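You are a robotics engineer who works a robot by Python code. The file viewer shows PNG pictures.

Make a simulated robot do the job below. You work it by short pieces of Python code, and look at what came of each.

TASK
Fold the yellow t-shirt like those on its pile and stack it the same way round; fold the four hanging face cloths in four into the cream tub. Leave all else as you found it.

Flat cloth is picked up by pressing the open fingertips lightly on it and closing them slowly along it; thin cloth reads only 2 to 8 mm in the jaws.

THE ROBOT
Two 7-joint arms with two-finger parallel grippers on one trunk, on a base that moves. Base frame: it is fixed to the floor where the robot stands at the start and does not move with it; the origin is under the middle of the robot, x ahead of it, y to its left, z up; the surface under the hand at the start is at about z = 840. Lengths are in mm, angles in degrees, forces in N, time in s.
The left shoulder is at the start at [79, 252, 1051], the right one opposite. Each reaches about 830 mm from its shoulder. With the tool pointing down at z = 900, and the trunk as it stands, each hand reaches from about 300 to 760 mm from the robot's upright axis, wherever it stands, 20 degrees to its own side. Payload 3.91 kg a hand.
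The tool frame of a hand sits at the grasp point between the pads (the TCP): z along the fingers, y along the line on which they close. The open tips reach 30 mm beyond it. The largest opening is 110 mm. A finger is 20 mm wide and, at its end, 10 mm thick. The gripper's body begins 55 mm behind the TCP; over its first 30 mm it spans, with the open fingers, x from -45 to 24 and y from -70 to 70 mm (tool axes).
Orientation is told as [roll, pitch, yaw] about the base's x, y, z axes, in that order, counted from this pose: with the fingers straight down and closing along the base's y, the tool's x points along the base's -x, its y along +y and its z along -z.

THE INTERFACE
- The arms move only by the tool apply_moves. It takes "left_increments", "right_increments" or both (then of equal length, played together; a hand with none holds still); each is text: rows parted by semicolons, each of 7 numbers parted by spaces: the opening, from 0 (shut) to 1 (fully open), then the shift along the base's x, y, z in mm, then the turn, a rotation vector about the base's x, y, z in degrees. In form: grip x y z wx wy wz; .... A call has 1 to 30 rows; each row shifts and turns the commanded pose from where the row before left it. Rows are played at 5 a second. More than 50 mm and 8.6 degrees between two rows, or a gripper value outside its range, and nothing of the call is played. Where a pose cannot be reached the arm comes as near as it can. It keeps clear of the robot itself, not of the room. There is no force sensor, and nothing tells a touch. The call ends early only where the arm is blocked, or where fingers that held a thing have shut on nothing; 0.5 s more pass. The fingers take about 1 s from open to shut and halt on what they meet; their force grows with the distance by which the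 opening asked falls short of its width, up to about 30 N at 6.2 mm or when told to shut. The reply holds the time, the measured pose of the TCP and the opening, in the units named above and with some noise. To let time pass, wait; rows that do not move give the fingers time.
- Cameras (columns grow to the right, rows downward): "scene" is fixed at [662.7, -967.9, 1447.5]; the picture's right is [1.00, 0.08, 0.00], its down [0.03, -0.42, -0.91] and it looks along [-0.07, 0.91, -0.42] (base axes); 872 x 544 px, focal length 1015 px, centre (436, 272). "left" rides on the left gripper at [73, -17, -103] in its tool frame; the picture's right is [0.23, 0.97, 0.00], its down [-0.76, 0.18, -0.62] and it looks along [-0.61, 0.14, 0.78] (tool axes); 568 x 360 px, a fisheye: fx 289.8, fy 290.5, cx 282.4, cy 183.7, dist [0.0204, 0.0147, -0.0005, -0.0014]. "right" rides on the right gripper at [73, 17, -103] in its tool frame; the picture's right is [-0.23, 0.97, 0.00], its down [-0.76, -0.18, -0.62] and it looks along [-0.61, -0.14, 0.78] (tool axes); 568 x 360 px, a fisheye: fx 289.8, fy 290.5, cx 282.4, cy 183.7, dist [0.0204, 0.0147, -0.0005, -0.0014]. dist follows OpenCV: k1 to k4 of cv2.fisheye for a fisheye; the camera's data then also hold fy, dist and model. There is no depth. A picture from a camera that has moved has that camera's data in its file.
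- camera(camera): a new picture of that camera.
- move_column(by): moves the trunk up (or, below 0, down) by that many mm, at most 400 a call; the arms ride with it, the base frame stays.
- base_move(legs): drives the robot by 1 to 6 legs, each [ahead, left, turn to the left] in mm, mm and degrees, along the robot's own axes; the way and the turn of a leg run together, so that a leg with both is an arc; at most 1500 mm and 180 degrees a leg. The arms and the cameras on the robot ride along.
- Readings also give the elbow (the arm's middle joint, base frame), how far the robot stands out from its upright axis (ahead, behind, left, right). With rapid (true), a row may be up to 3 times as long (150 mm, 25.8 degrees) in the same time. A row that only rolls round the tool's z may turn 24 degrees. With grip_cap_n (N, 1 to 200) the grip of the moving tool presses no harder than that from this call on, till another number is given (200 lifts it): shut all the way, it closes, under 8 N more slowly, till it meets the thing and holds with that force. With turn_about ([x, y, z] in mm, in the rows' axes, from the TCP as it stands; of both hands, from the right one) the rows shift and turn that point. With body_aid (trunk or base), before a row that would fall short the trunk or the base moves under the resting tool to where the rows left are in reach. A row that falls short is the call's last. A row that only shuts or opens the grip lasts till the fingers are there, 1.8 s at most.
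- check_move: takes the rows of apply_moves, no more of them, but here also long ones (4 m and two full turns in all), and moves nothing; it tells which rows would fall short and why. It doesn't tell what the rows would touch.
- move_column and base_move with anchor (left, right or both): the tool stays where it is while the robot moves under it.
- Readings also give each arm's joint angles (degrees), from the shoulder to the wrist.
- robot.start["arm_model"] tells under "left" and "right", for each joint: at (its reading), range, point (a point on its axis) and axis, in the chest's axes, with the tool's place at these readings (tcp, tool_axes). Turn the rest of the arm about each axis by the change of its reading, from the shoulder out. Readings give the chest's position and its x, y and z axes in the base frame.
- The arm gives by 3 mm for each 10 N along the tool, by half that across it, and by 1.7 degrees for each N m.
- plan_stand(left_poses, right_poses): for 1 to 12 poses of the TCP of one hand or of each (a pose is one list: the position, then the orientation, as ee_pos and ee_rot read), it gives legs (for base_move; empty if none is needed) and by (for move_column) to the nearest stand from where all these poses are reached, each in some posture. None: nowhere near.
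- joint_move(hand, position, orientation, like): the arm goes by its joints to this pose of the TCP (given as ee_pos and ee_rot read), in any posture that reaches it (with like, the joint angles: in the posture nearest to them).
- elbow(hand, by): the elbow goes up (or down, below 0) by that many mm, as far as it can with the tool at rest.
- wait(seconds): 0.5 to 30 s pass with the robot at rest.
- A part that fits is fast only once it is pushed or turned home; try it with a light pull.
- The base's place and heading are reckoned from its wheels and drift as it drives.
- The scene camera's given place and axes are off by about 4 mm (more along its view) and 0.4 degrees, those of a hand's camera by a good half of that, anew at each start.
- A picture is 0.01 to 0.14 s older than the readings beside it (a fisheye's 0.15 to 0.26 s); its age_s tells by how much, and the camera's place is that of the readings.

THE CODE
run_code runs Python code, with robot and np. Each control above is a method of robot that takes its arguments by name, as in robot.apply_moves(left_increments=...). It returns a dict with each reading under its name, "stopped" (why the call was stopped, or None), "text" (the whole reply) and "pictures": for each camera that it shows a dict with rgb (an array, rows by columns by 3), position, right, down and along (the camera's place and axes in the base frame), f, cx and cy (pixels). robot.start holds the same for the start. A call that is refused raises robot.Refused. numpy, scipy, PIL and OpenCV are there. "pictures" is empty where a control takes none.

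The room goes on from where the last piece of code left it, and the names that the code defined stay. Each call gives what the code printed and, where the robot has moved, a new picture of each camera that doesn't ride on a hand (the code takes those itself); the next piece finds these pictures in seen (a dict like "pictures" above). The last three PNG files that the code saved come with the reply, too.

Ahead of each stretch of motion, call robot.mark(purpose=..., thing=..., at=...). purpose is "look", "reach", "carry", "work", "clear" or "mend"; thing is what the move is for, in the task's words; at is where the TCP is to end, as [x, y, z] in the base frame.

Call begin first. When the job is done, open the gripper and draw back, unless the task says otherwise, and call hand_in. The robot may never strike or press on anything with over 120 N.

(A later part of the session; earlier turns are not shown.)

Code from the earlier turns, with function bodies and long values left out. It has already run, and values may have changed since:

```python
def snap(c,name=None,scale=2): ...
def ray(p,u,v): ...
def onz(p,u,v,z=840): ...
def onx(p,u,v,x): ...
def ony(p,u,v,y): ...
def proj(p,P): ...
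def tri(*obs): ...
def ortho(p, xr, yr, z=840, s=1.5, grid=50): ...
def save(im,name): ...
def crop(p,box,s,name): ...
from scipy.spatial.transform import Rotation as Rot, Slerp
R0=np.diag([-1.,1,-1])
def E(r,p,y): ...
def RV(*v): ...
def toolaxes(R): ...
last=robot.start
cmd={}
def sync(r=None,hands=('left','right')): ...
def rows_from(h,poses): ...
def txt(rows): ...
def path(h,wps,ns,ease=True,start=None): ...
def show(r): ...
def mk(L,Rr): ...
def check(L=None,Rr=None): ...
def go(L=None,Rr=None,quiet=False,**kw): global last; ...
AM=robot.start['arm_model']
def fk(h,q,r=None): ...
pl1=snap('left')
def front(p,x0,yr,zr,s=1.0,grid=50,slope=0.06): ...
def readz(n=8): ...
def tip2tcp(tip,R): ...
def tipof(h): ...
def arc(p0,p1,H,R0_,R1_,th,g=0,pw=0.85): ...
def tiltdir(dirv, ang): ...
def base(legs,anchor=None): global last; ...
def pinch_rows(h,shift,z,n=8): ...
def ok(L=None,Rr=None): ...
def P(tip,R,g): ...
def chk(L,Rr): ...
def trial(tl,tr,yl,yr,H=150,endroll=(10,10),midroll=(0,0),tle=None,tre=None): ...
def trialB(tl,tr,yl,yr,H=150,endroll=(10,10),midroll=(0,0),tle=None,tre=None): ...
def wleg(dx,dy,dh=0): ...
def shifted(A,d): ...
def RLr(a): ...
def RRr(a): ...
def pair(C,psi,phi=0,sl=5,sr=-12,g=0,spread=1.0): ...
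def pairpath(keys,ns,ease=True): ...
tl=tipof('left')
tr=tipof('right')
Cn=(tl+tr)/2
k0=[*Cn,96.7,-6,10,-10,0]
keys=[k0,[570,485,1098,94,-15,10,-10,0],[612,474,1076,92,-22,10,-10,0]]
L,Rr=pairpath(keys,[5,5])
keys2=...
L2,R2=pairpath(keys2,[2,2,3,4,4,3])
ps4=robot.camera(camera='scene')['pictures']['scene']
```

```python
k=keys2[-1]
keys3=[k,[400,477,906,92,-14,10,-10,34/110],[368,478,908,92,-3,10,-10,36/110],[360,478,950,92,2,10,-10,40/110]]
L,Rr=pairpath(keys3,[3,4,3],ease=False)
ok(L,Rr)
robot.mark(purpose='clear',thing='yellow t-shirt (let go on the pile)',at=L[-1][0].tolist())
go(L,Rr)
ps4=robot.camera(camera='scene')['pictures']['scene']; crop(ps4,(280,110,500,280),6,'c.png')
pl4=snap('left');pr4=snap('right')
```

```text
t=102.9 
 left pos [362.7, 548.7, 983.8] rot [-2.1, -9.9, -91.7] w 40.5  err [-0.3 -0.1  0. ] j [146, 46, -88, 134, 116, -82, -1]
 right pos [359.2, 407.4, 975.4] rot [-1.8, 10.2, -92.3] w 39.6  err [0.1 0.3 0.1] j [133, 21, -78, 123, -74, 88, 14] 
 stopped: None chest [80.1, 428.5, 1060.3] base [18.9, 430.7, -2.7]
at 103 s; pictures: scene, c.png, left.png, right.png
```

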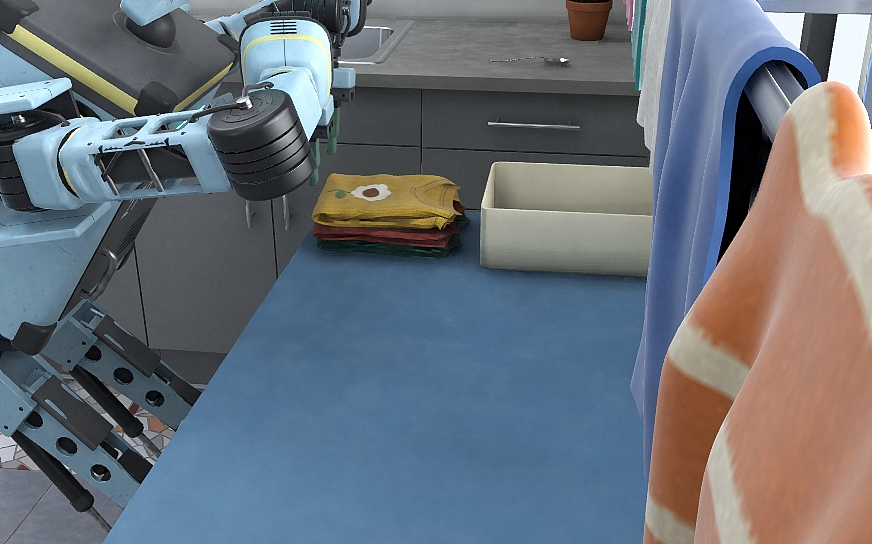

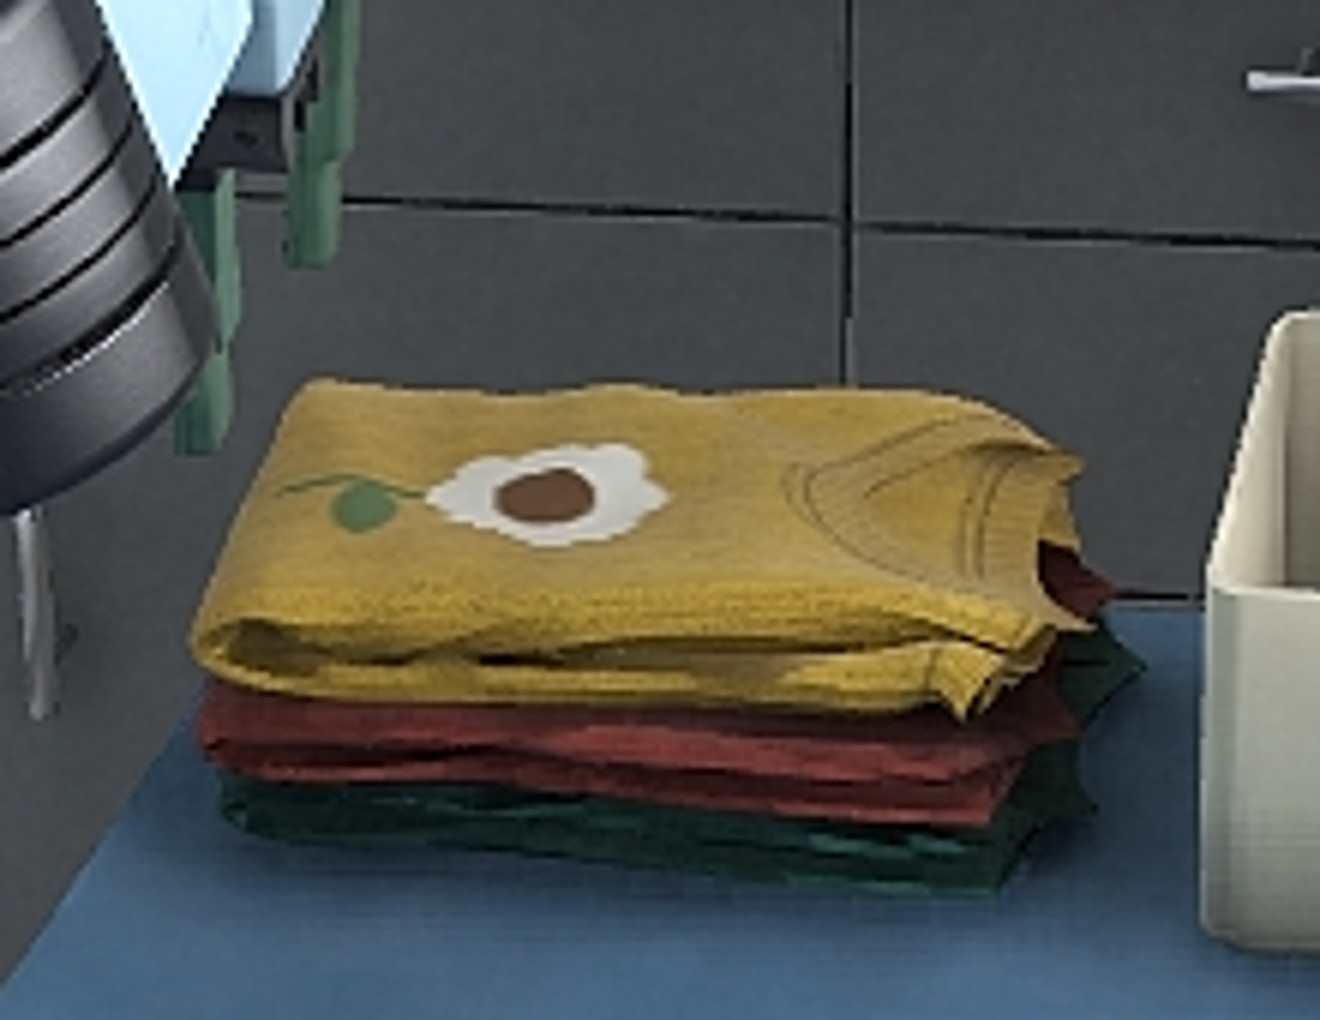

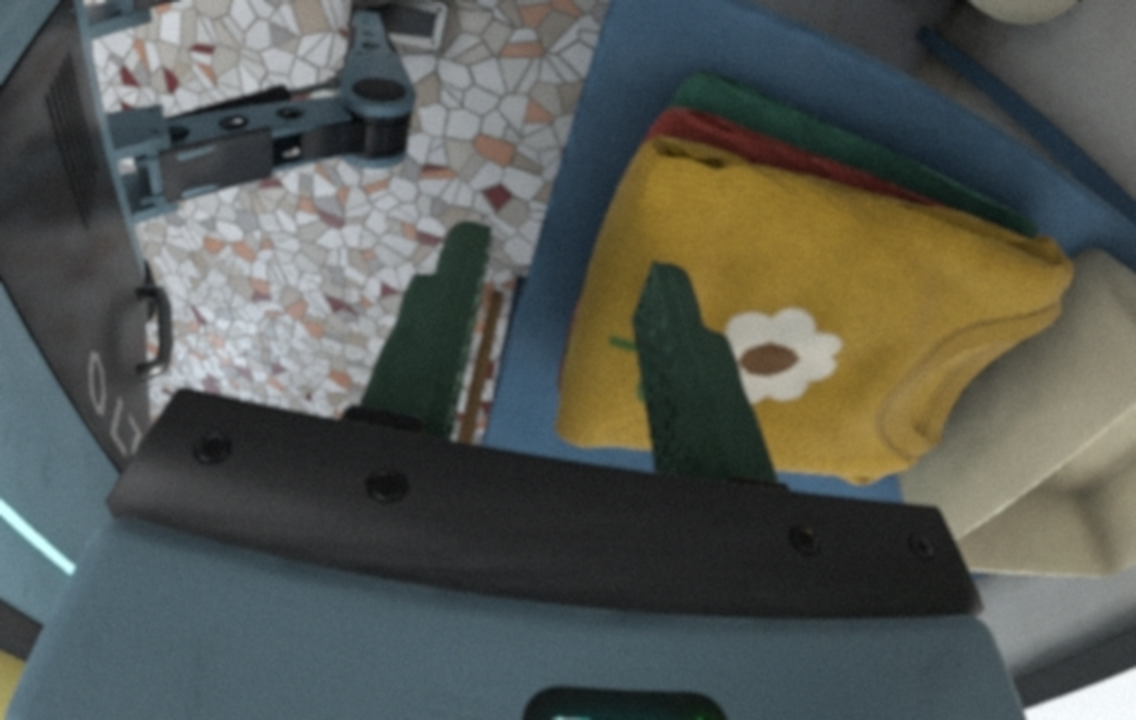

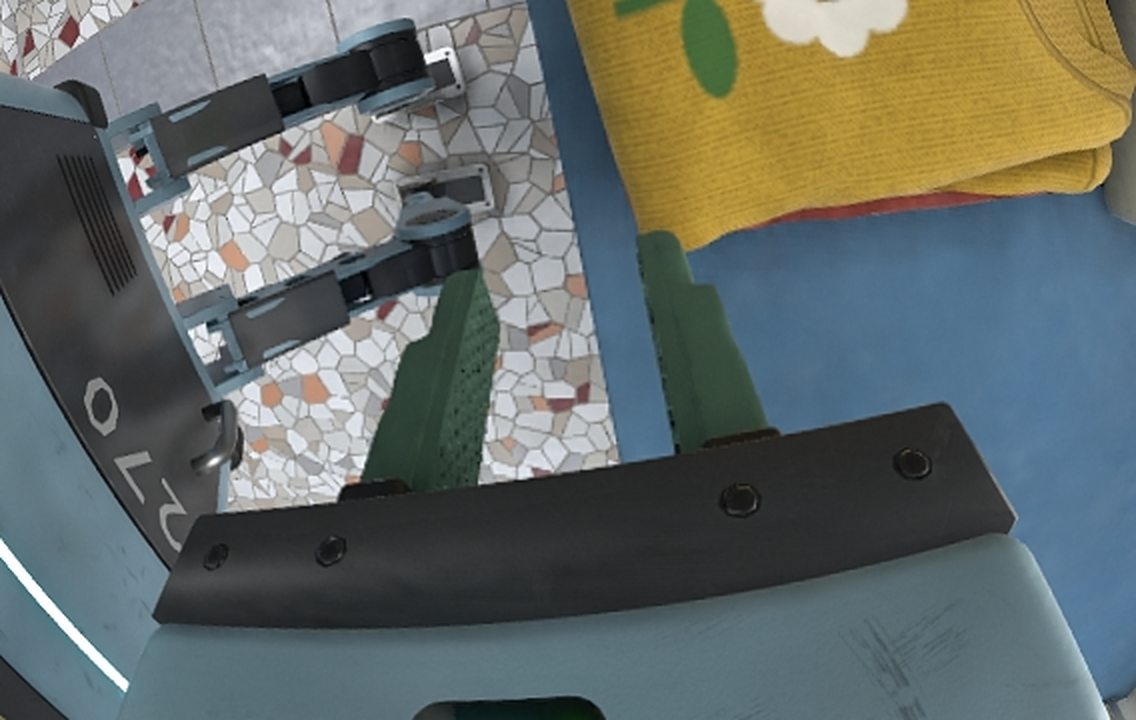

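```python
robot.mark(purpose='reach',thing='pink face cloth (lower front corners)',at=[750,520,1165])
r=base([wleg(90,-10,-0.8)])
ZR=RV(0,0,-3.5)
def RT(tilt,splay=0,yaw=-90):
    # tilt: from straight down toward ahead; splay>0 puts the wrist to the left
    return ZR*RV(0,-tilt,0)*RV(-splay,0,0)*E(0,0,yaw)
print(toolaxes(RT(0,10)).round(2).tolist(), toolaxes(RT(140,10)).round(2).tolist())
def hpath(h,keys,ns,ease=True,yaw=-90):
    """keys: x,y,z of the tip centre, tilt, splay, opening mm; starts from the present pose"""
    return path(h,[P(k[:3],RT(k[3],k[4],yaw),k[5]/110) for k in keys],ns,ease)
L=hpath('left',[(620,535,1050,55,10,46),(765,520,1180,130,10,46)],[8,11])
Rr=hpath('right',[(610,360,1045,55,-10,46),(752,312,1175,130,-10,46)],[8,11])
print(chk(L,Rr))
for A in (L,Rr): print([ (p-190*toolaxes(R)[:,2]).round().tolist() for p,R,_ in A[::3]], np.linalg.norm(rows_from('left' if A is L else 'right',A)[:,4:],axis=1).max())
```

```text
t=104.6 
 left pos [451.4, 533.7, 983.8] rot [-1.9, -10.0, -92.6] w 40.5  err [ 88.4 -15.1   0. ] j [146, 46, -88, 134, 116, -82, -1]
 right pos [445.5, 392.5, 975.5] rot [-2.1, 10.1, -93.2] w 39.6  err [ 86.4 -14.6   0.2] j [133, 21, -78, 123, -74, 88, 14] 
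 stopped: None chest [166.5, 418.0, 1060.3] base [101.8, 419.5, -3.3]
[[0.06, 1.0, -0.01], [0.98, -0.06, -0.17], [-0.17, -0.0, -0.98]] [[0.17, -0.76, 0.62], [0.98, 0.05, -0.21], [0.13, 0.64, 0.75]]
right hand would fall short: row 14, 15, 16, 17, 18, 19 (row 14: joint 1, 5 at its end (1 is at the shoulder); short by 9.0 mm and 4.0 degrees; another posture of the arm reaches the last pose; with body_aid the robot looks for a place from which the rows are in reach)
[[457.0, 568.0, 1177.0], [447.0, 577.0, 1194.0], [444.0, 583.0, 1183.0], [456.0, 585.0, 1152.0], [490.0, 582.0, 1110.0], [546.0, 576.0, 1068.0], [602.0, 568.0, 1041.0]] 7.631360322065575
[[448.0, 357.0, 1169.0], [436.0, 347.0, 1188.0], [430.0, 336.0, 1178.0], [440.0, 325.0, 1147.0], [473.0, 311.0, 1106.0], [529.0, 296.0, 1063.0], [584.0, 284.0, 1036.0]] 7.657925781659032
at 105 s; pictures: scene
```

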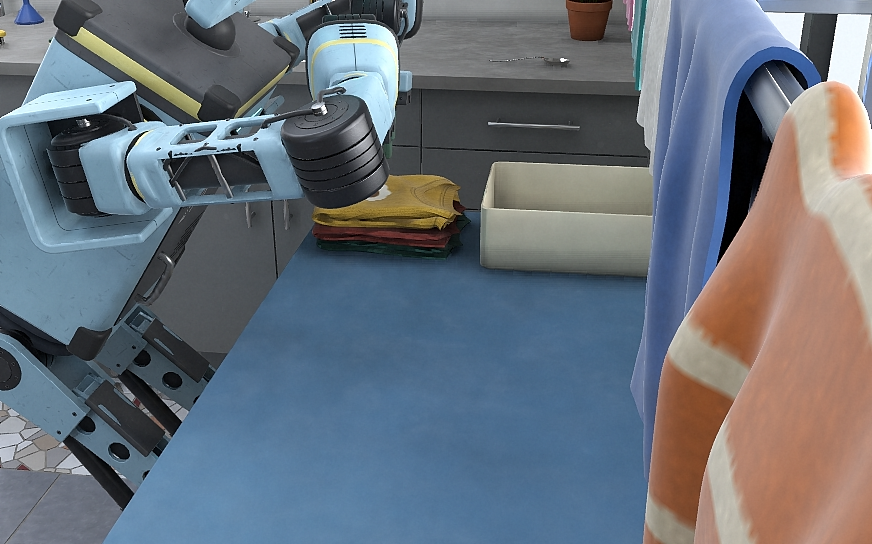

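```python
from scipy.optimize import least_squares
def ik(h,pos,R,q0,r=None,w=0.02):
    A=toolaxes(R); rg=np.array(AM[h]['range']); q0=np.clip(np.array(q0,float),rg[:,0]+1,rg[:,1]-1)
    def f(q):
        p,ax,_=fk(h,q,r)
        return np.r_[p-pos,Rot.from_matrix(ax@A.T).as_rotvec(degrees=True)*3,w*(q-q0)*[5,2,5,1,1,1,1]]
    s=least_squares(f,q0,bounds=(rg[:,0],rg[:,1])); return s.x,np.linalg.norm(s.fun[:6])
q=last['left_joint angles']
for p,R,_ in L: q,e=ik('left',p,R,q)
print('left end',q,e); qL=q
tgt=P((752,312,1175),RT(130,-10,90),46/110)
qR,e=ik('right',tgt[0],tgt[1],[qL[0],qL[1],qL[2],qL[3],qL[4],qL[5],-qL[6]]); print('right end',qR,e)
q0=np.array(last['right_joint angles']); print(q0)
def Rof(ax):
    return Rot.from_matrix(ax@R0.T)
Rr=[]
N=22
for i in range(1,N+1):
    u=i/N; u=0.6*u+0.4*(3*u*u-2*u**3)
    p,ax,pts=fk('right',q0+(qR-q0)*u); Rr.append((p,Rof(ax),46/110))
    if i%2==0: print(i,(p+30*ax[:,2]).round(),'elbow',pts[3].round(),'wrist',pts[5].round(),'cam',(p+ax@[88,17,-103]).round())
rw=rows_from('right',Rr); print(np.linalg.norm(rw[:,1:4],axis=1).max(),np.linalg.norm(rw[:,4:],axis=1).max())
L=hpath('left',[(620,535,1050,55,10,46),(765,520,1180,130,10,46)],[9,13])
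print(chk(L,Rr))
```

```text
left end [ 130.7   40.9 -101.1  110.1  -43.8  -69.4   21.2] 0.0022874663985211654
right end [ 129.7   30.5 -100.6  106.3  -41.2  -74.8   16.6] 0.008330873199692891
[132.7  20.9 -77.6 122.7 -74.   87.8  13.6]
2 [439. 430. 949.] elbow [ 478.   53. 1108.] wrist [ 460.  357. 1156.] cam [ 478.  468. 1100.]
4 [437. 468. 962.] elbow [ 477.   49. 1106.] wrist [ 473.  354. 1147.] cam [ 492.  473. 1112.]
6 [444. 506. 986.] elbow [ 475.   44. 1103.] wrist [ 486.  350. 1136.] cam [ 514.  472. 1127.]
8 [ 467.  537. 1022.] elbow [ 474.   39. 1100.] wrist [ 501.  345. 1124.] cam [ 544.  461. 1141.]
10 [ 506.  553. 1064.] elbow [ 472.   33. 1096.] wrist [ 516.  338. 1111.] cam [ 578.  439. 1151.]
12 [ 558.  548. 1105.] elbow [ 470.   28. 1093.] wrist [ 531.  330. 1097.] cam [ 612.  406. 1155.]
14 [ 616.  521. 1140.] elbow [ 468.   22. 1090.] wrist [ 545.  321. 1083.] cam [ 641.  363. 1150.]
16 [ 669.  476. 1163.] elbow [ 466.   17. 1087.] wrist [ 558.  311. 1069.] cam [ 661.  317. 1138.]
18 [ 711.  419. 1175.] elbow [ 463.   12. 1084.] wrist [ 568.  301. 1056.] cam [ 671.  273. 1122.]
20 [ 738.  361. 1178.] elbow [ 462.    8. 1081.] wrist [ 577.  292. 1045.] cam [ 672.  235. 1104.]
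22 [ 752.  312. 1175.] elbow [ 460.    5. 1079.] wrist [ 584.  284. 1036.] cam [ 668.  207. 1088.]
32.94254419711405 9.237591405201256
every row is in reach
at 105 s; pictures: scene
```

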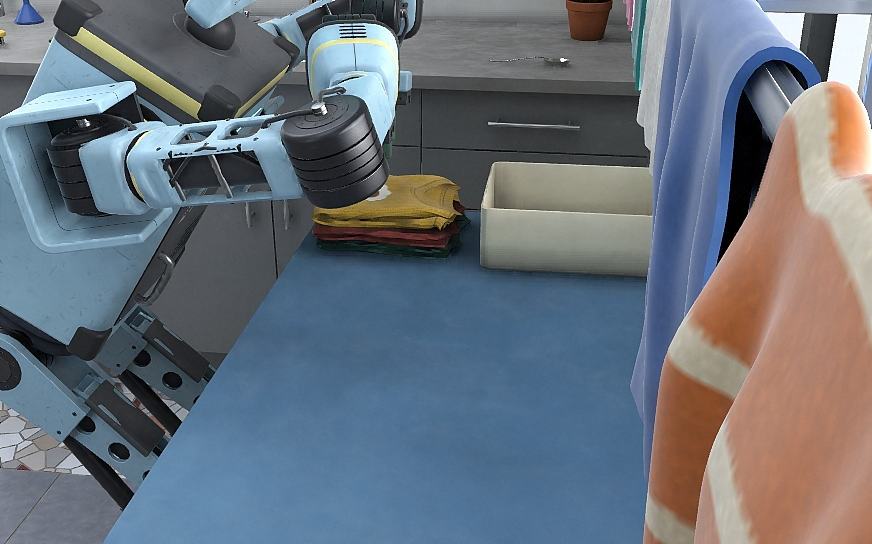

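```python
def spheres(h,p,R):
    A=toolaxes(R); s=-1 if h=='left' else 1
    S=[((0,0,22),14),((0,20,10),16),((0,-20,10),16),((0,0,-25),30),((-10,35,-72),42),((-10,-35,-72),42),((-5,0,-110),48),((0,0,-190),62),((73,17*s,-108),24)]
    return np.array([p+A@np.array(c) for c,_ in S]),np.array([r for _,r in S])
def gap(L,Rr):
    n=max(len(L),len(Rr)); out=[]
    for i in range(n):
        a,ra=spheres('left',*L[min(i,len(L)-1)][:2]); b,rb=spheres('right',*Rr[min(i,len(Rr)-1)][:2])
        out.append((np.linalg.norm(a[:,None]-b[None],axis=2)-ra[:,None]-rb[None]).min())
    return np.round(out)
Rr=[]; N=25
for i in range(1,N+1):
    t=i/N; u=0.7*t+0.3*(3*t*t-2*t**3)
    p,ax,pts=fk('right',q0+(qR-q0)*u); s=np.sin(np.pi*t**0.85)
    Rr.append((p+np.array([0,-125,15])*s,Rof(ax),46/110))
L=hpath('left',[(630,560,1055,55,10,46),(765,520,1180,130,10,46)],[9,14])
rw=rows_from('right',Rr); print(np.linalg.norm(rw[:,1:4],axis=1).max(),np.linalg.norm(rw[:,4:],axis=1).max())
print(gap(L,Rr)); print(chk(L,Rr))
q=q0
for p,R,_ in Rr: q,e=ik('right',p,R,q); print(q.round().astype(int).tolist(),round(e,2),end='; ')
```

```text
25.065515552648762 7.791822168249893
[ 57.  77.  97. 115. 131. 146. 142. 134. 124. 115. 107. 102. 100. 100.
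  97.  99. 105. 113. 123. 133. 141. 140. 139. 140. 140.]
every row is in reach
[133, 26, -77, 125, -72, 84, 12] 0.0; [132, 30, -77, 126, -69, 80, 10] 0.0; [132, 33, -77, 127, -67, 75, 9] 0.0; [131, 36, -78, 127, -64, 70, 7] 0.0; [131, 39, -78, 127, -61, 65, 6] 0.0; [130, 41, -78, 127, -58, 60, 4] 0.0; [130, 43, -78, 126, -55, 55, 3] 0.0; [129, 44, -79, 126, -52, 49, 2] 0.0; [128, 45, -79, 125, -49, 43, 0] 0.0; [128, 46, -79, 124, -45, 37, -2] 0.0; [127, 46, -80, 123, -41, 31, -4] 0.0; [126, 46, -80, 122, -37, 24, -6] 0.0; [125, 46, -80, 121, -31, 18, -11] 0.01; [123, 46, -79, 120, -23, 11, -18] 0.02; [120, 45, -76, 119, -12, 5, -28] 0.04; [114, 43, -71, 118, -13, 0, -30] 0.07; [110, 41, -67, 117, -27, -5, -16] 0.06; [108, 39, -66, 115, -36, -12, -8] 0.02; [107, 38, -66, 114, -41, -19, -4] 0.01; [107, 36, -67, 113, -43, -26, -3] 0.0; [106, 35, -67, 112, -45, -33, -2] 0.0; [105, 33, -68, 110, -46, -40, -2] 0.0; [105, 32, -68, 109, -48, -46, -2] 0.0; [104, 30, -68, 108, -49, -52, -2] 0.0; [104, 28, -69, 106, -50, -57, -2] 0.0;
at 105 s; pictures: scene
```

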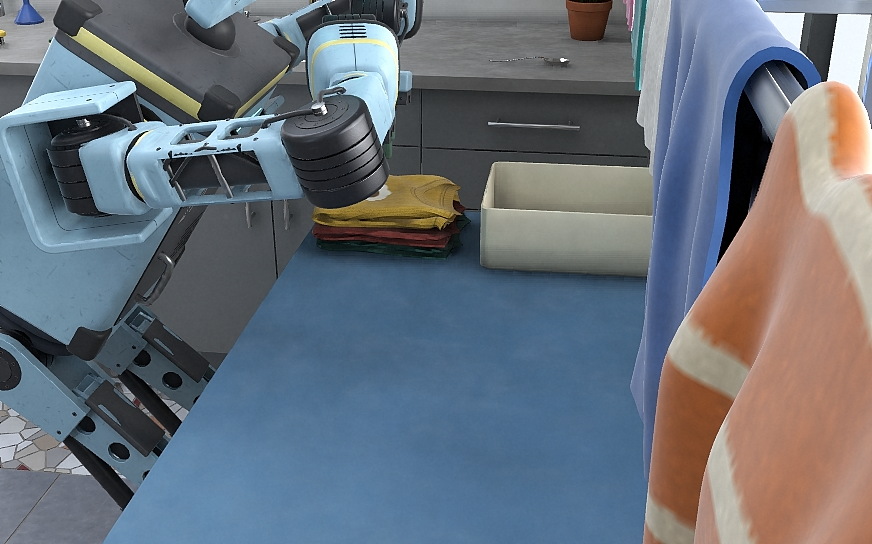

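```python
Rr=[]; N=26
for i in range(1,N+1):
    t=i/N; u=0.7*t+0.3*(3*t*t-2*t**3); s=np.sin(np.pi*t**0.85)
    q=q0+(qR-q0)*u+s*np.array([2,17,0,-2,0,0,0])
    p,ax,pts=fk('right',q); Rr.append((p,Rof(ax),46/110))
rw=rows_from('right',Rr); print(np.linalg.norm(rw[:,1:4],axis=1).max(),np.linalg.norm(rw[:,4:],axis=1).max())
print(gap(L,Rr),min((p+30*toolaxes(R)[:,2])[2] for p,R,_ in Rr))
ok(L,Rr); go(L,Rr)
pl5=snap('left');pr5=snap('right')
```

```text
22.049162008723922 7.436875724241616
[ 49.  65.  81.  98. 113. 108. 103.  99.  96.  95.  98. 101. 104. 110.
 118. 127. 136. 145. 152. 154. 151. 147. 145. 144. 143. 140.] 951.4138388600708
t=111.4 
 left pos [743.4, 526.7, 1160.3] rot [129.7, 6.4, -101.2] w 46.4  err [ 0.7  0.1 -0.7] j [126, 41, -96, 110, -45, -67, 19]
 right pos [729.3, 307.8, 1155.8] rot [-129.4, 6.3, 94.3] w 45.5  err [ 0.2 -0.4 -0.2] j [100, 27, -64, 106, -51, -54, -5] 
 stopped: None chest [167.0, 418.1, 1060.7] base [102.0, 419.5, -3.3]
at 111 s; pictures: scene, left.png, right.png
```

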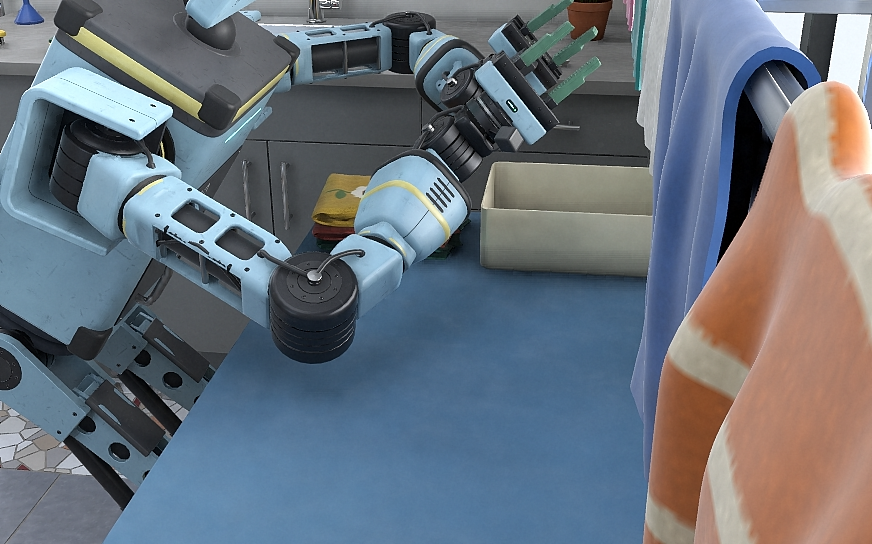

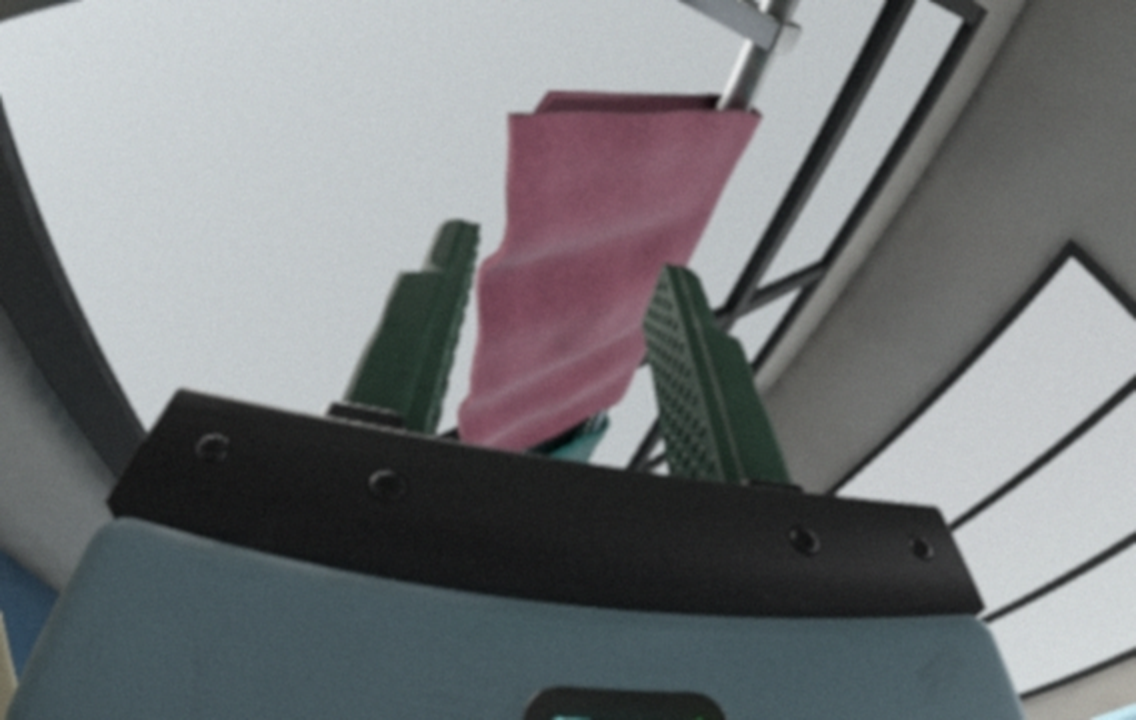

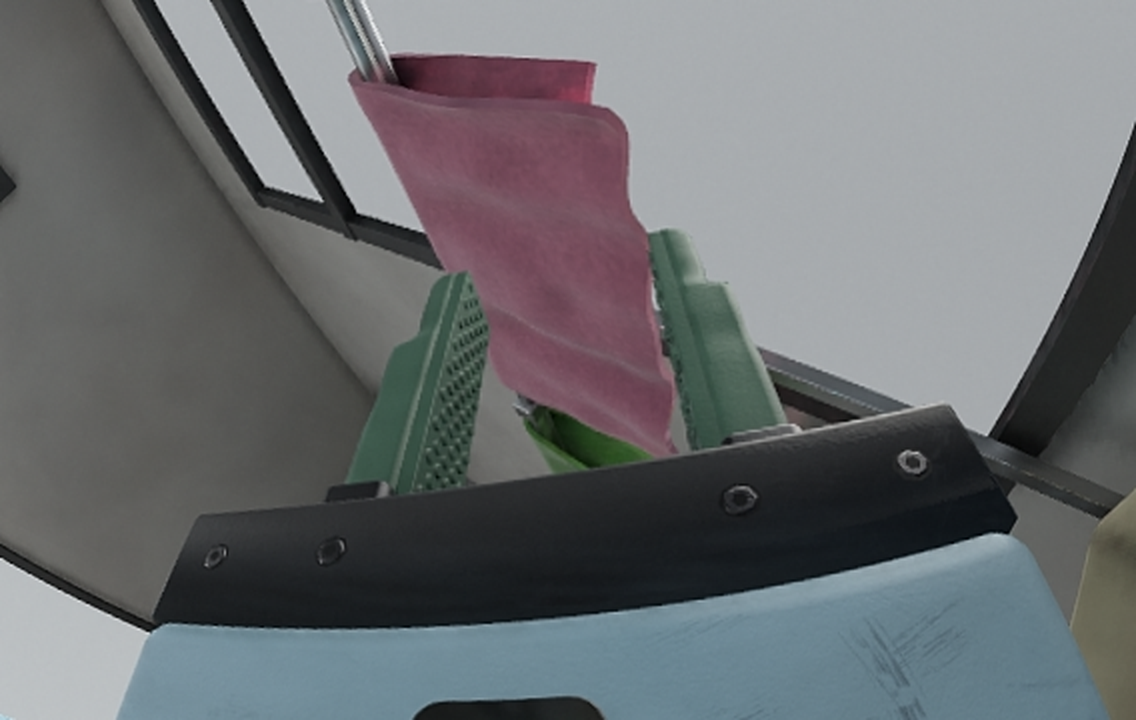

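```python
print(last['left_elbow'],last['right_elbow'])
print('R front',tri((pr5,312,58),(pl1,304.5,174.5)),tri((pr5,306,54),(pl1,304.5,174.5)))
print('R back',tri((pr5,298,31.5),(pl1,294.5,184.5)))
for z in (1195,1200,1205): print(z,'L front',onz(pl5,254.5,57.5,z+5),'R front',onz(pr5,312,58,z))
print('L back',onz(pl5,274,46,1235))
print('top L',tri((pl5,381,58),(pr5,252,192)),'top R',tri((pl5,310,200),(pr5,174,38)))
crop(pr5,(240,10,360,130),8,'a.png'); crop(pl5,(210,20,330,140),8,'b.png')
```

```text
[479.2, 850.1, 1061.9] [450.0, 22.0, 939.9]
R front (array([ 839.8,  306.6, 1212. ]), [0.5, 0.5]) (array([ 833.8,  303.1, 1211.5]), [1.9, 1.9])
R back (array([ 864.7,  297.2, 1239.7]), [2.2, 2.2])
1195 L front [ 828.3  529.3 1200. ] R front [ 817.   295.8 1195. ]
1200 L front [ 834.6  525.2 1205. ] R front [ 823.8  299.1 1200. ]
1205 L front [ 840.8  521.  1210. ] R front [ 830.6  302.5 1205. ]
L back [ 851.6  522.6 1235. ]
top L (array([ 825.6,  521.9, 1345.8]), [4.5, 4.5]) top R (array([ 812.8,  280.5, 1351.6]), [0.6, 0.6])
at 111 s; pictures: a.png, b.png
```

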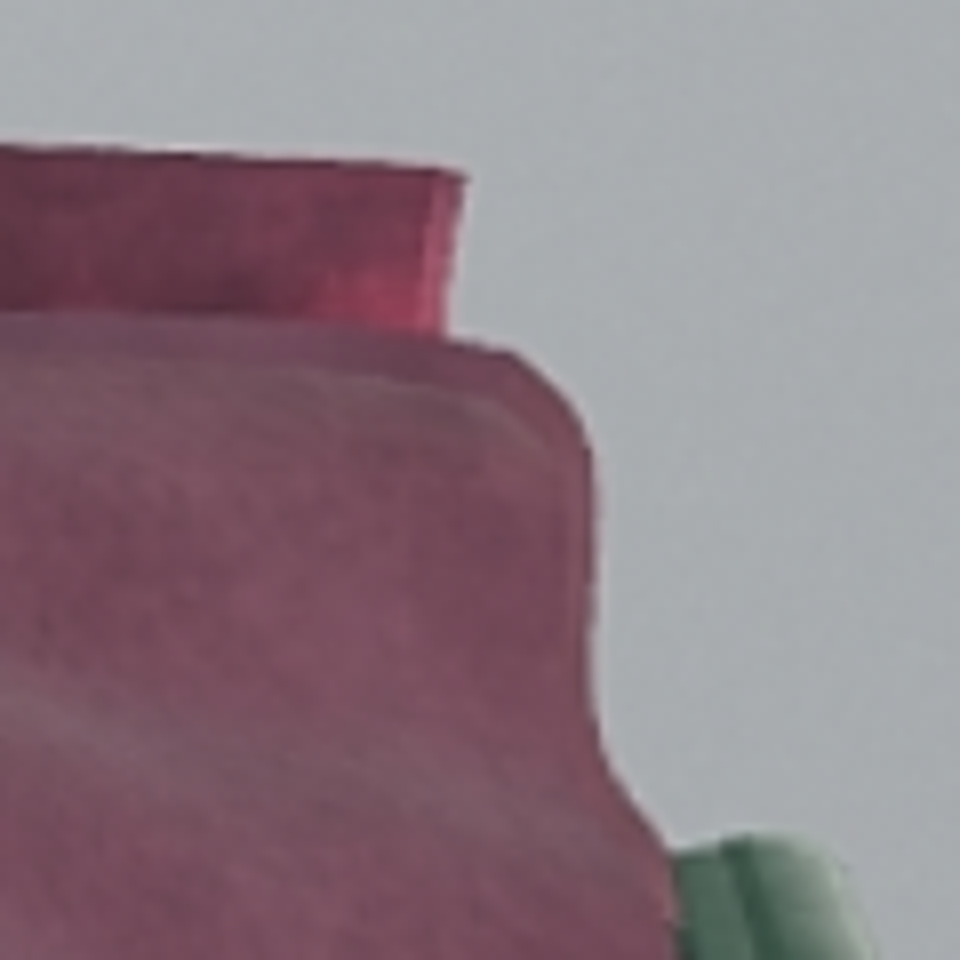

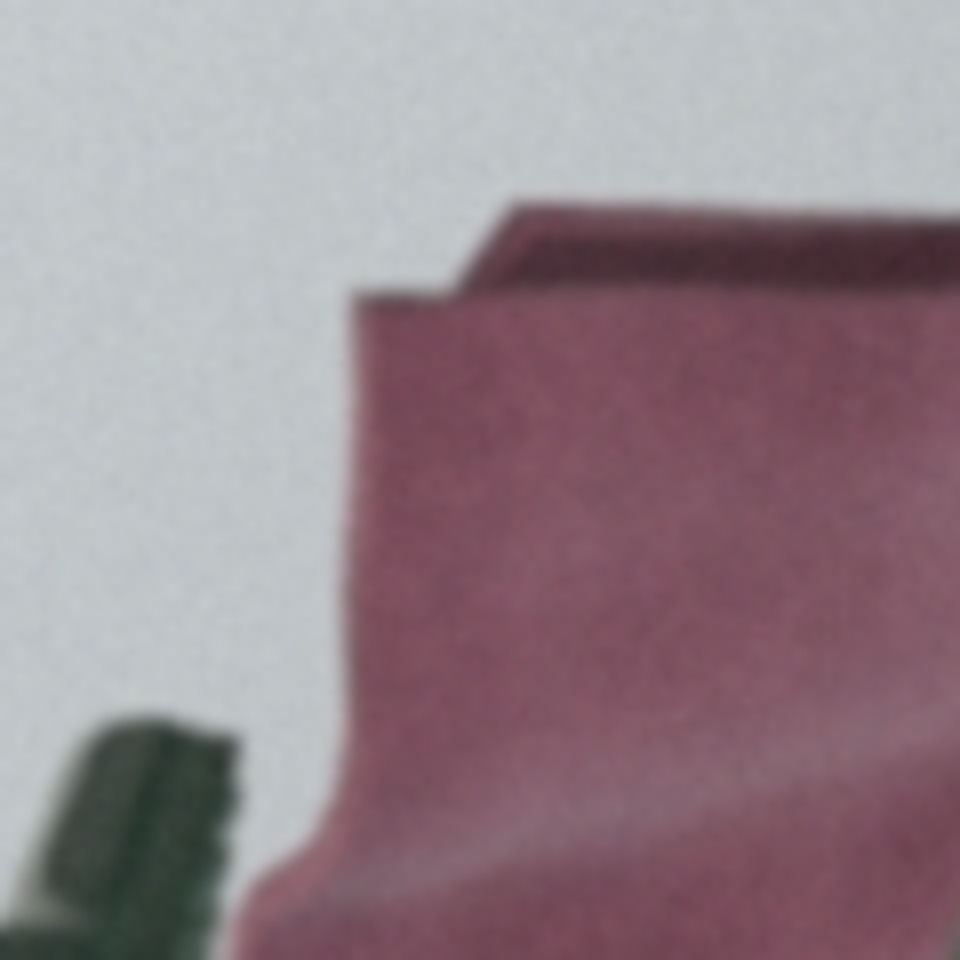

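```python
r=robot.elbow(hand='right',by=120); last=r; show(r); print(r['right_elbow']); sync(r,['right'])
def hp2(kl,kr,ns,ease=True):
    return hpath('left',kl,ns,ease,-90),hpath('right',kr,ns,ease,90)
L,Rr=hp2([(806,511,1200,135,10,46)],[(798,315,1196,135,-10,46)],[4])
ok(L,Rr); go(L,Rr)
pl6=snap('left');pr6=snap('right')
```

```text
t=112.7 
 left pos [743.3, 526.5, 1160.4] rot [129.7, 6.4, -101.2] w 46.4  err [ 0.6 -0.1 -0.6] j [126, 41, -96, 110, -45, -67, 19]
 right pos [729.3, 308.2, 1156.1] rot [-129.7, 6.2, 94.1] w 45.5  err [0.2 0.  0.1] j [124, 31, -93, 106, -44, -71, 12] 
 stopped: None chest [167.0, 418.1, 1060.3] base [102.0, 419.5, -3.3]
[461.2, 2.0, 1051.0]
t=113.9 
 left pos [786.1, 517.5, 1179.0] rot [134.4, 6.8, -100.7] w 46.4  err [ 0.6  0.  -0.1] j [126, 36, -94, 97, -52, -63, 25]
 right pos [776.6, 311.2, 1175.3] rot [-134.2, 7.3, 93.5] w 45.5  err [-0.2  0.1  0.2] j [125, 26, -93, 92, -50, -66, 20] 
 stopped: None chest [167.0, 418.0, 1060.2] base [102.0, 419.5, -3.3]
at 114 s; pictures: scene, left.png, right.png
```

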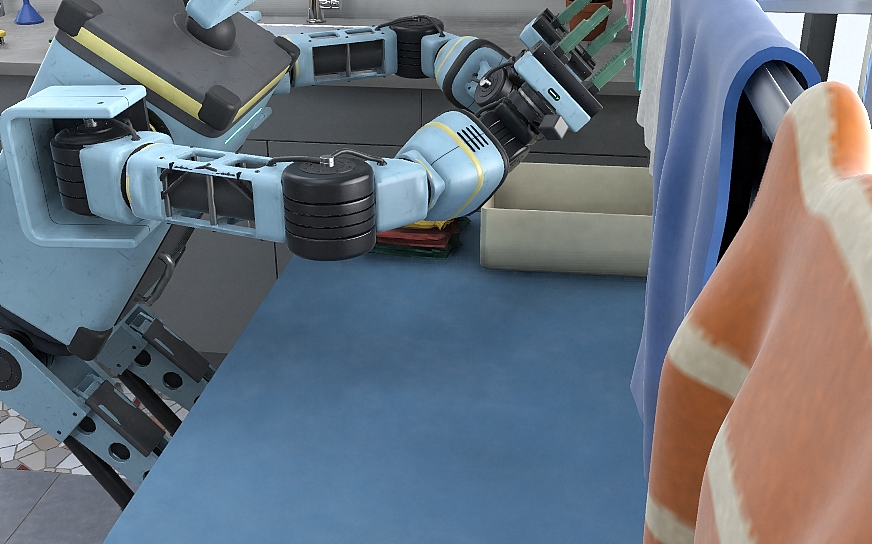

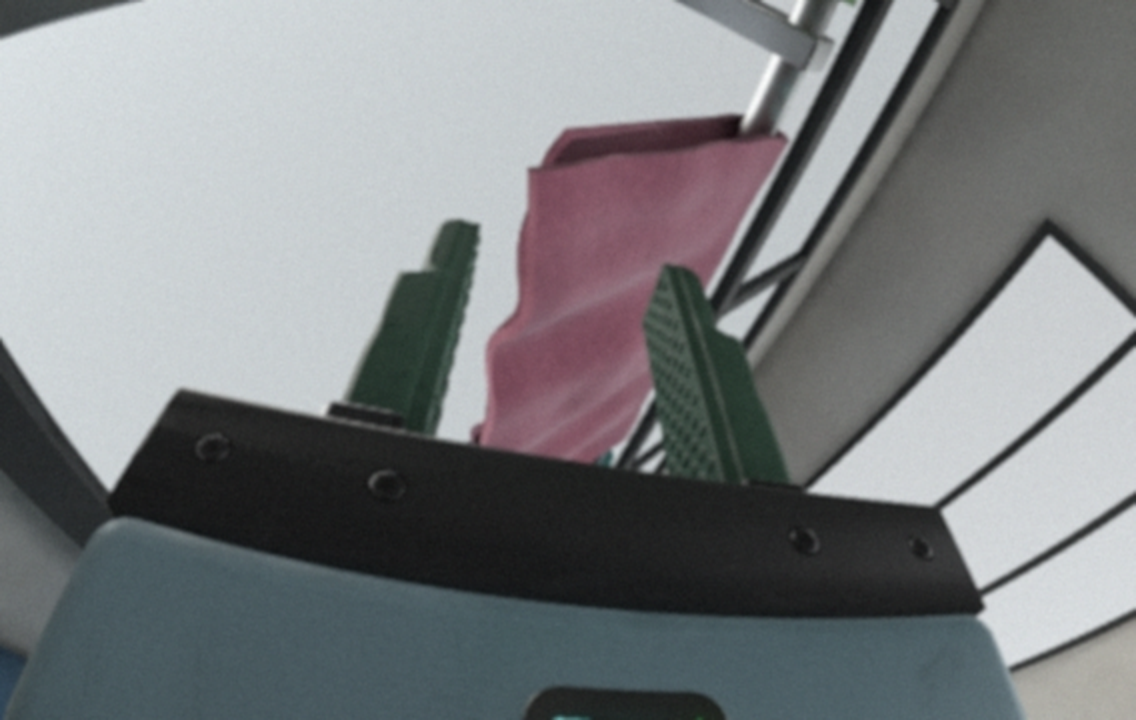

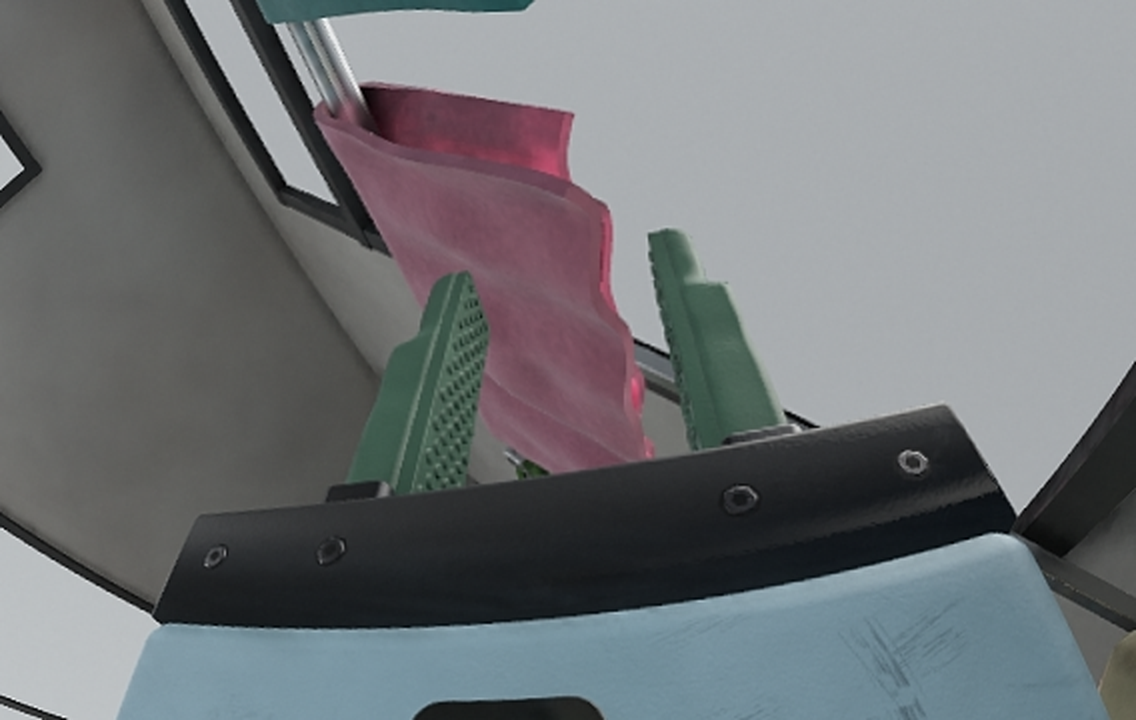

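```python
cl=tri((pl5,254.5,57),(pl6,264,84.5)); cr=tri((pr5,313.5,65),(pr6,304.5,104)); print(cl,cr)
print('back',tri((pl5,274,46),(pl6,283,65)),tri((pr5,298,31.5),(pr6,286.5,56.5)))
print('top',tri((pl5,381,58),(pl6,394,69)),tri((pr5,174,38),(pr6,157,57)))
```

```text
(array([ 830.4,  528.3, 1201.5]), [0.0, 0.0]) (array([ 811.1,  298.4, 1189. ]), [1.4, 1.4])
back (array([ 846. ,  526.1, 1230.1]), [0.2, 0.2]) (array([ 822.5,  280. , 1206.5]), [0.8, 0.8])
top (array([ 825.6,  519.4, 1355.8]), [0.1, 0.1]) (array([ 799. ,  278.2, 1325.3]), [3.6, 3.6])
at 114 s; pictures: none, as the robot has not moved
```

```python
print(onz(pr6,304.5,104,1195))
L,Rr=hp2([(822,513,1211,139,10,46),(831,514,1226,142,10,46)],[(808,315,1205,139,-10,46),(816,315,1220,142,-10,46)],[2,2],ease=False)
ok(L,Rr); go(L,Rr)
pl7=snap('left');pr7=snap('right')
```

```text
[ 818.8  305.3 1195. ]
t=115.2 
 left pos [813.9, 520.2, 1202.2] rot [141.7, 7.8, -99.8] w 46.4  err [ 0.7 -0.1 -0.5] j [126, 31, -95, 84, -62, -62, 35]
 right pos [797.3, 311.2, 1196.7] rot [-141.3, 7.9, 92.6] w 45.5  err [-0.2  0.3 -0. ] j [125, 22, -93, 81, -59, -64, 28] 
 stopped: None chest [166.8, 417.6, 1061.5] base [102.0, 419.5, -3.3]
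at 115 s; pictures: scene, left.png, right.png
```

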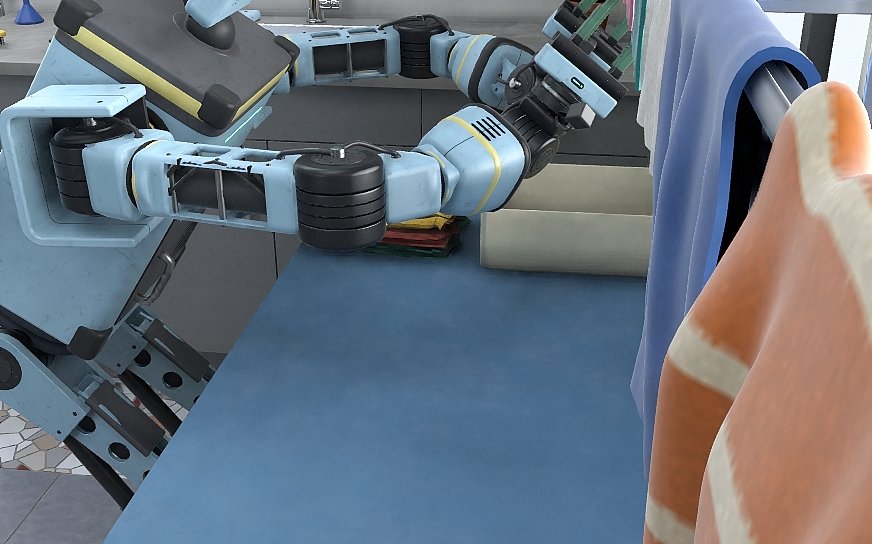

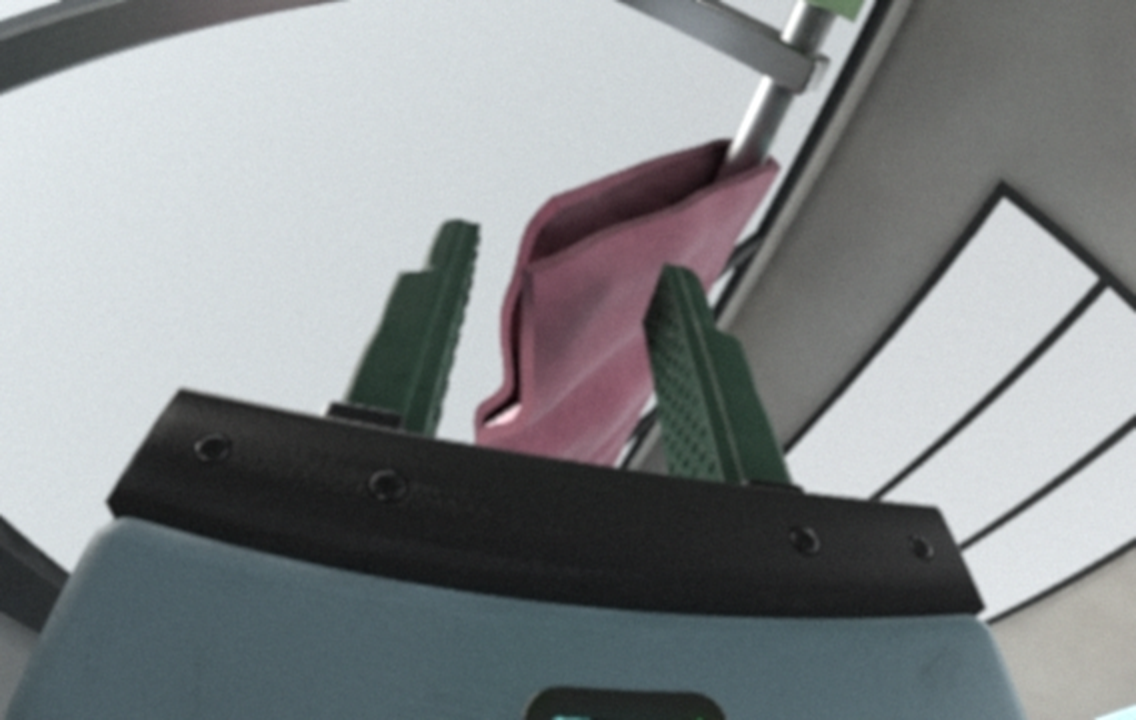

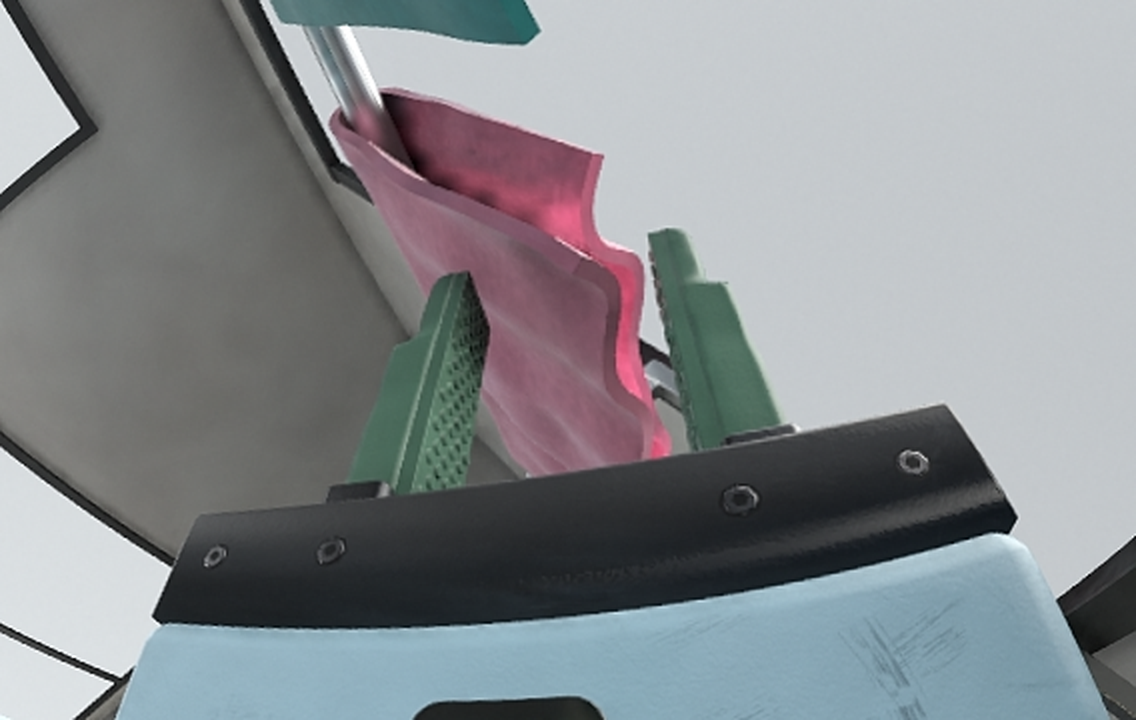

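```python
def intool(h,X):
    return (toolaxes(cmd[h][1]).T@(np.array(X)-cmd[h][0])).round(1)
a=tri((pl6,264,84.5),(pl7,262.5,133)); b=tri((pr6,284,92),(pr7,291,129)); b2=tri((pr6,304.5,104),(pr7,309,141))
print(a,intool('left',a[0]),b,intool('right',b[0]),b2,intool('right',b2[0]))
a=tri((pl6,283,65),(pl7,276,99)); b=tri((pr6,286.5,56.5),(pr7,301.5,77.5))
print('back',a,intool('left',a[0]),b,intool('right',b[0]))
crop(pr7,(230,60,360,190),7,'a.png');crop(pr6,(230,40,360,170),7,'b.png')
```

```text
(array([ 829.8,  529.1, 1201.9]), [1.0, 1.0]) [ 11.2 -13.2   7.4] (array([ 804.6,  290.2, 1193.1]), [0.4, 0.4]) [20.3  8.8 -1.3] (array([ 808.9,  296.9, 1186.7]), [1.0, 1.0]) [13.  15.8 -2.7]
back (array([ 845.7,  526.8, 1230.3]), [0.6, 0.6]) [15.5 -8.3 39.4] (array([ 834.8,  287.5, 1218.4]), [0.2, 0.2]) [27.9 17.1 36.6]
at 115 s; pictures: a.png, b.png
```

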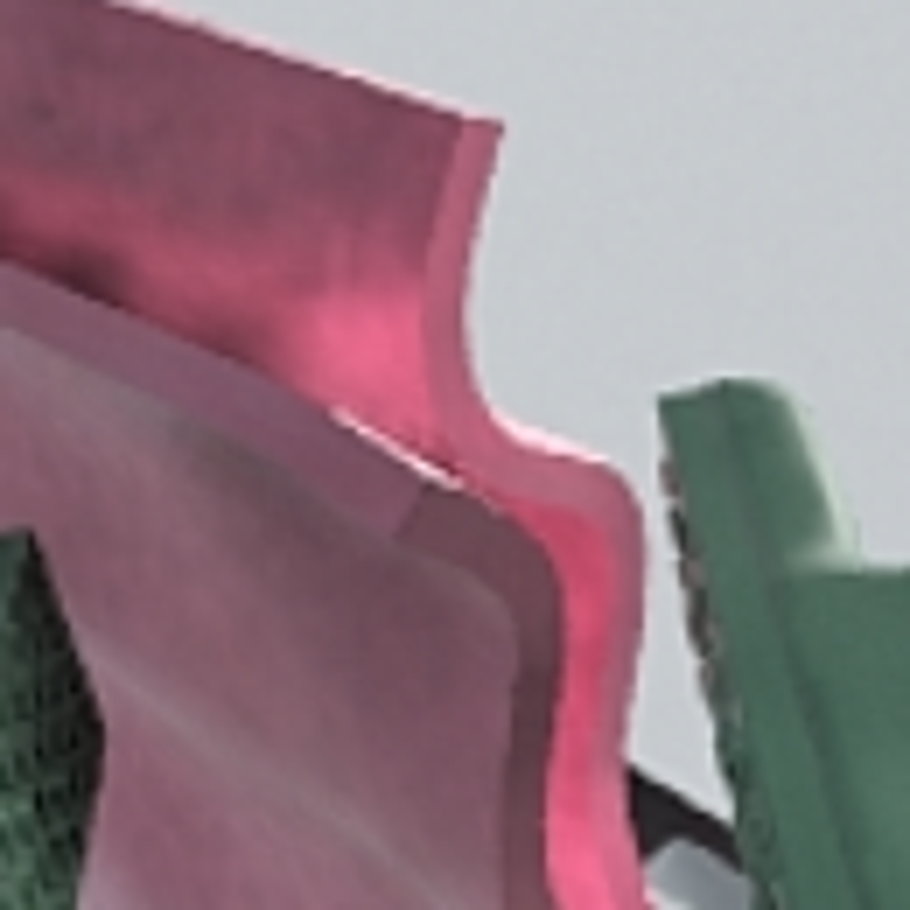

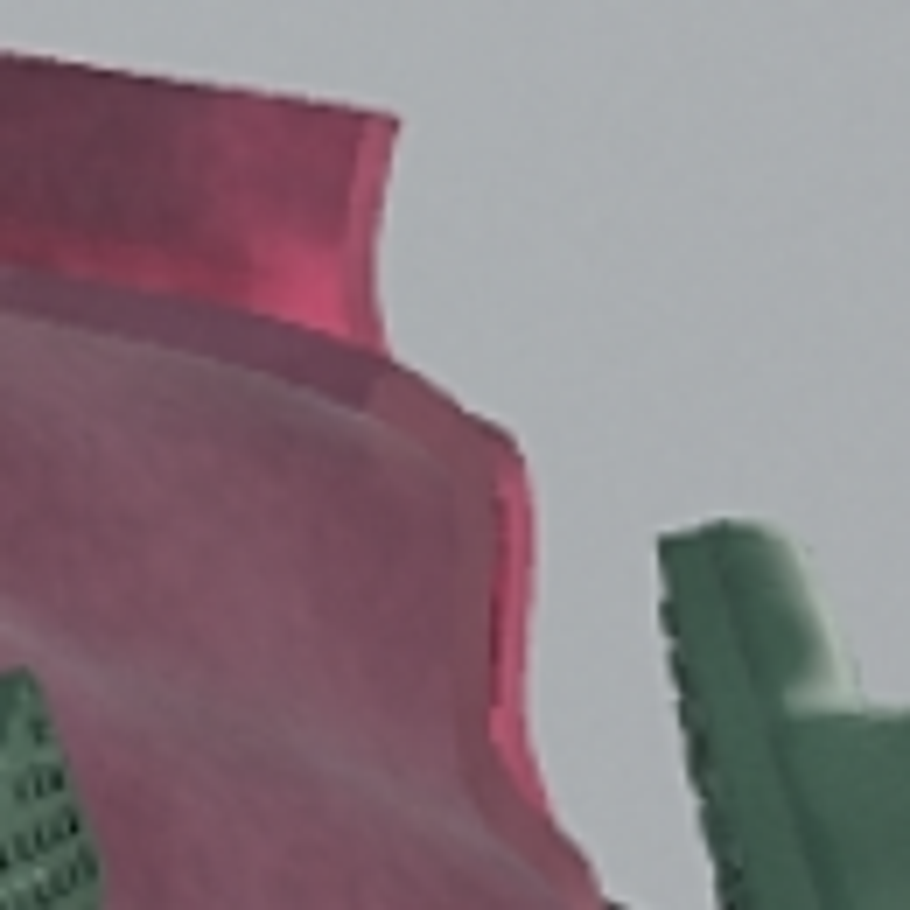

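```python
robot.mark(purpose='work',thing='pink face cloth (pinch its corners)',at=cmd['left'][0].tolist())
A=toolaxes(cmd['right'][1])
L=path('left',[(cmd['left'][0],None,0.2),(None,None,0)],[2,2],ease=False)
Rr=path('right',[(cmd['right'][0]+A@[6,0,-7],None,0.25),(None,None,0)],[2,2],ease=False)
go(L+[L[-1]],Rr+[Rr[-1]])
pl7=snap('left');pr7=snap('right')
```

```text
t=121.7 
 left pos [814.0, 520.2, 1202.1] rot [141.7, 7.8, -99.8] w 2.9  err [ 0.8 -0.1 -0.6] j [126, 31, -95, 84, -62, -62, 35]
 right pos [793.5, 304.0, 1192.3] rot [-141.3, 7.8, 92.6] w 3.7  err [ 0.  -0.   0.2] j [124, 24, -93, 83, -59, -65, 28] 
 stopped: None chest [166.8, 417.7, 1061.5] base [102.0, 419.5, -3.3]
at 122 s; pictures: scene, left.png, right.png
```

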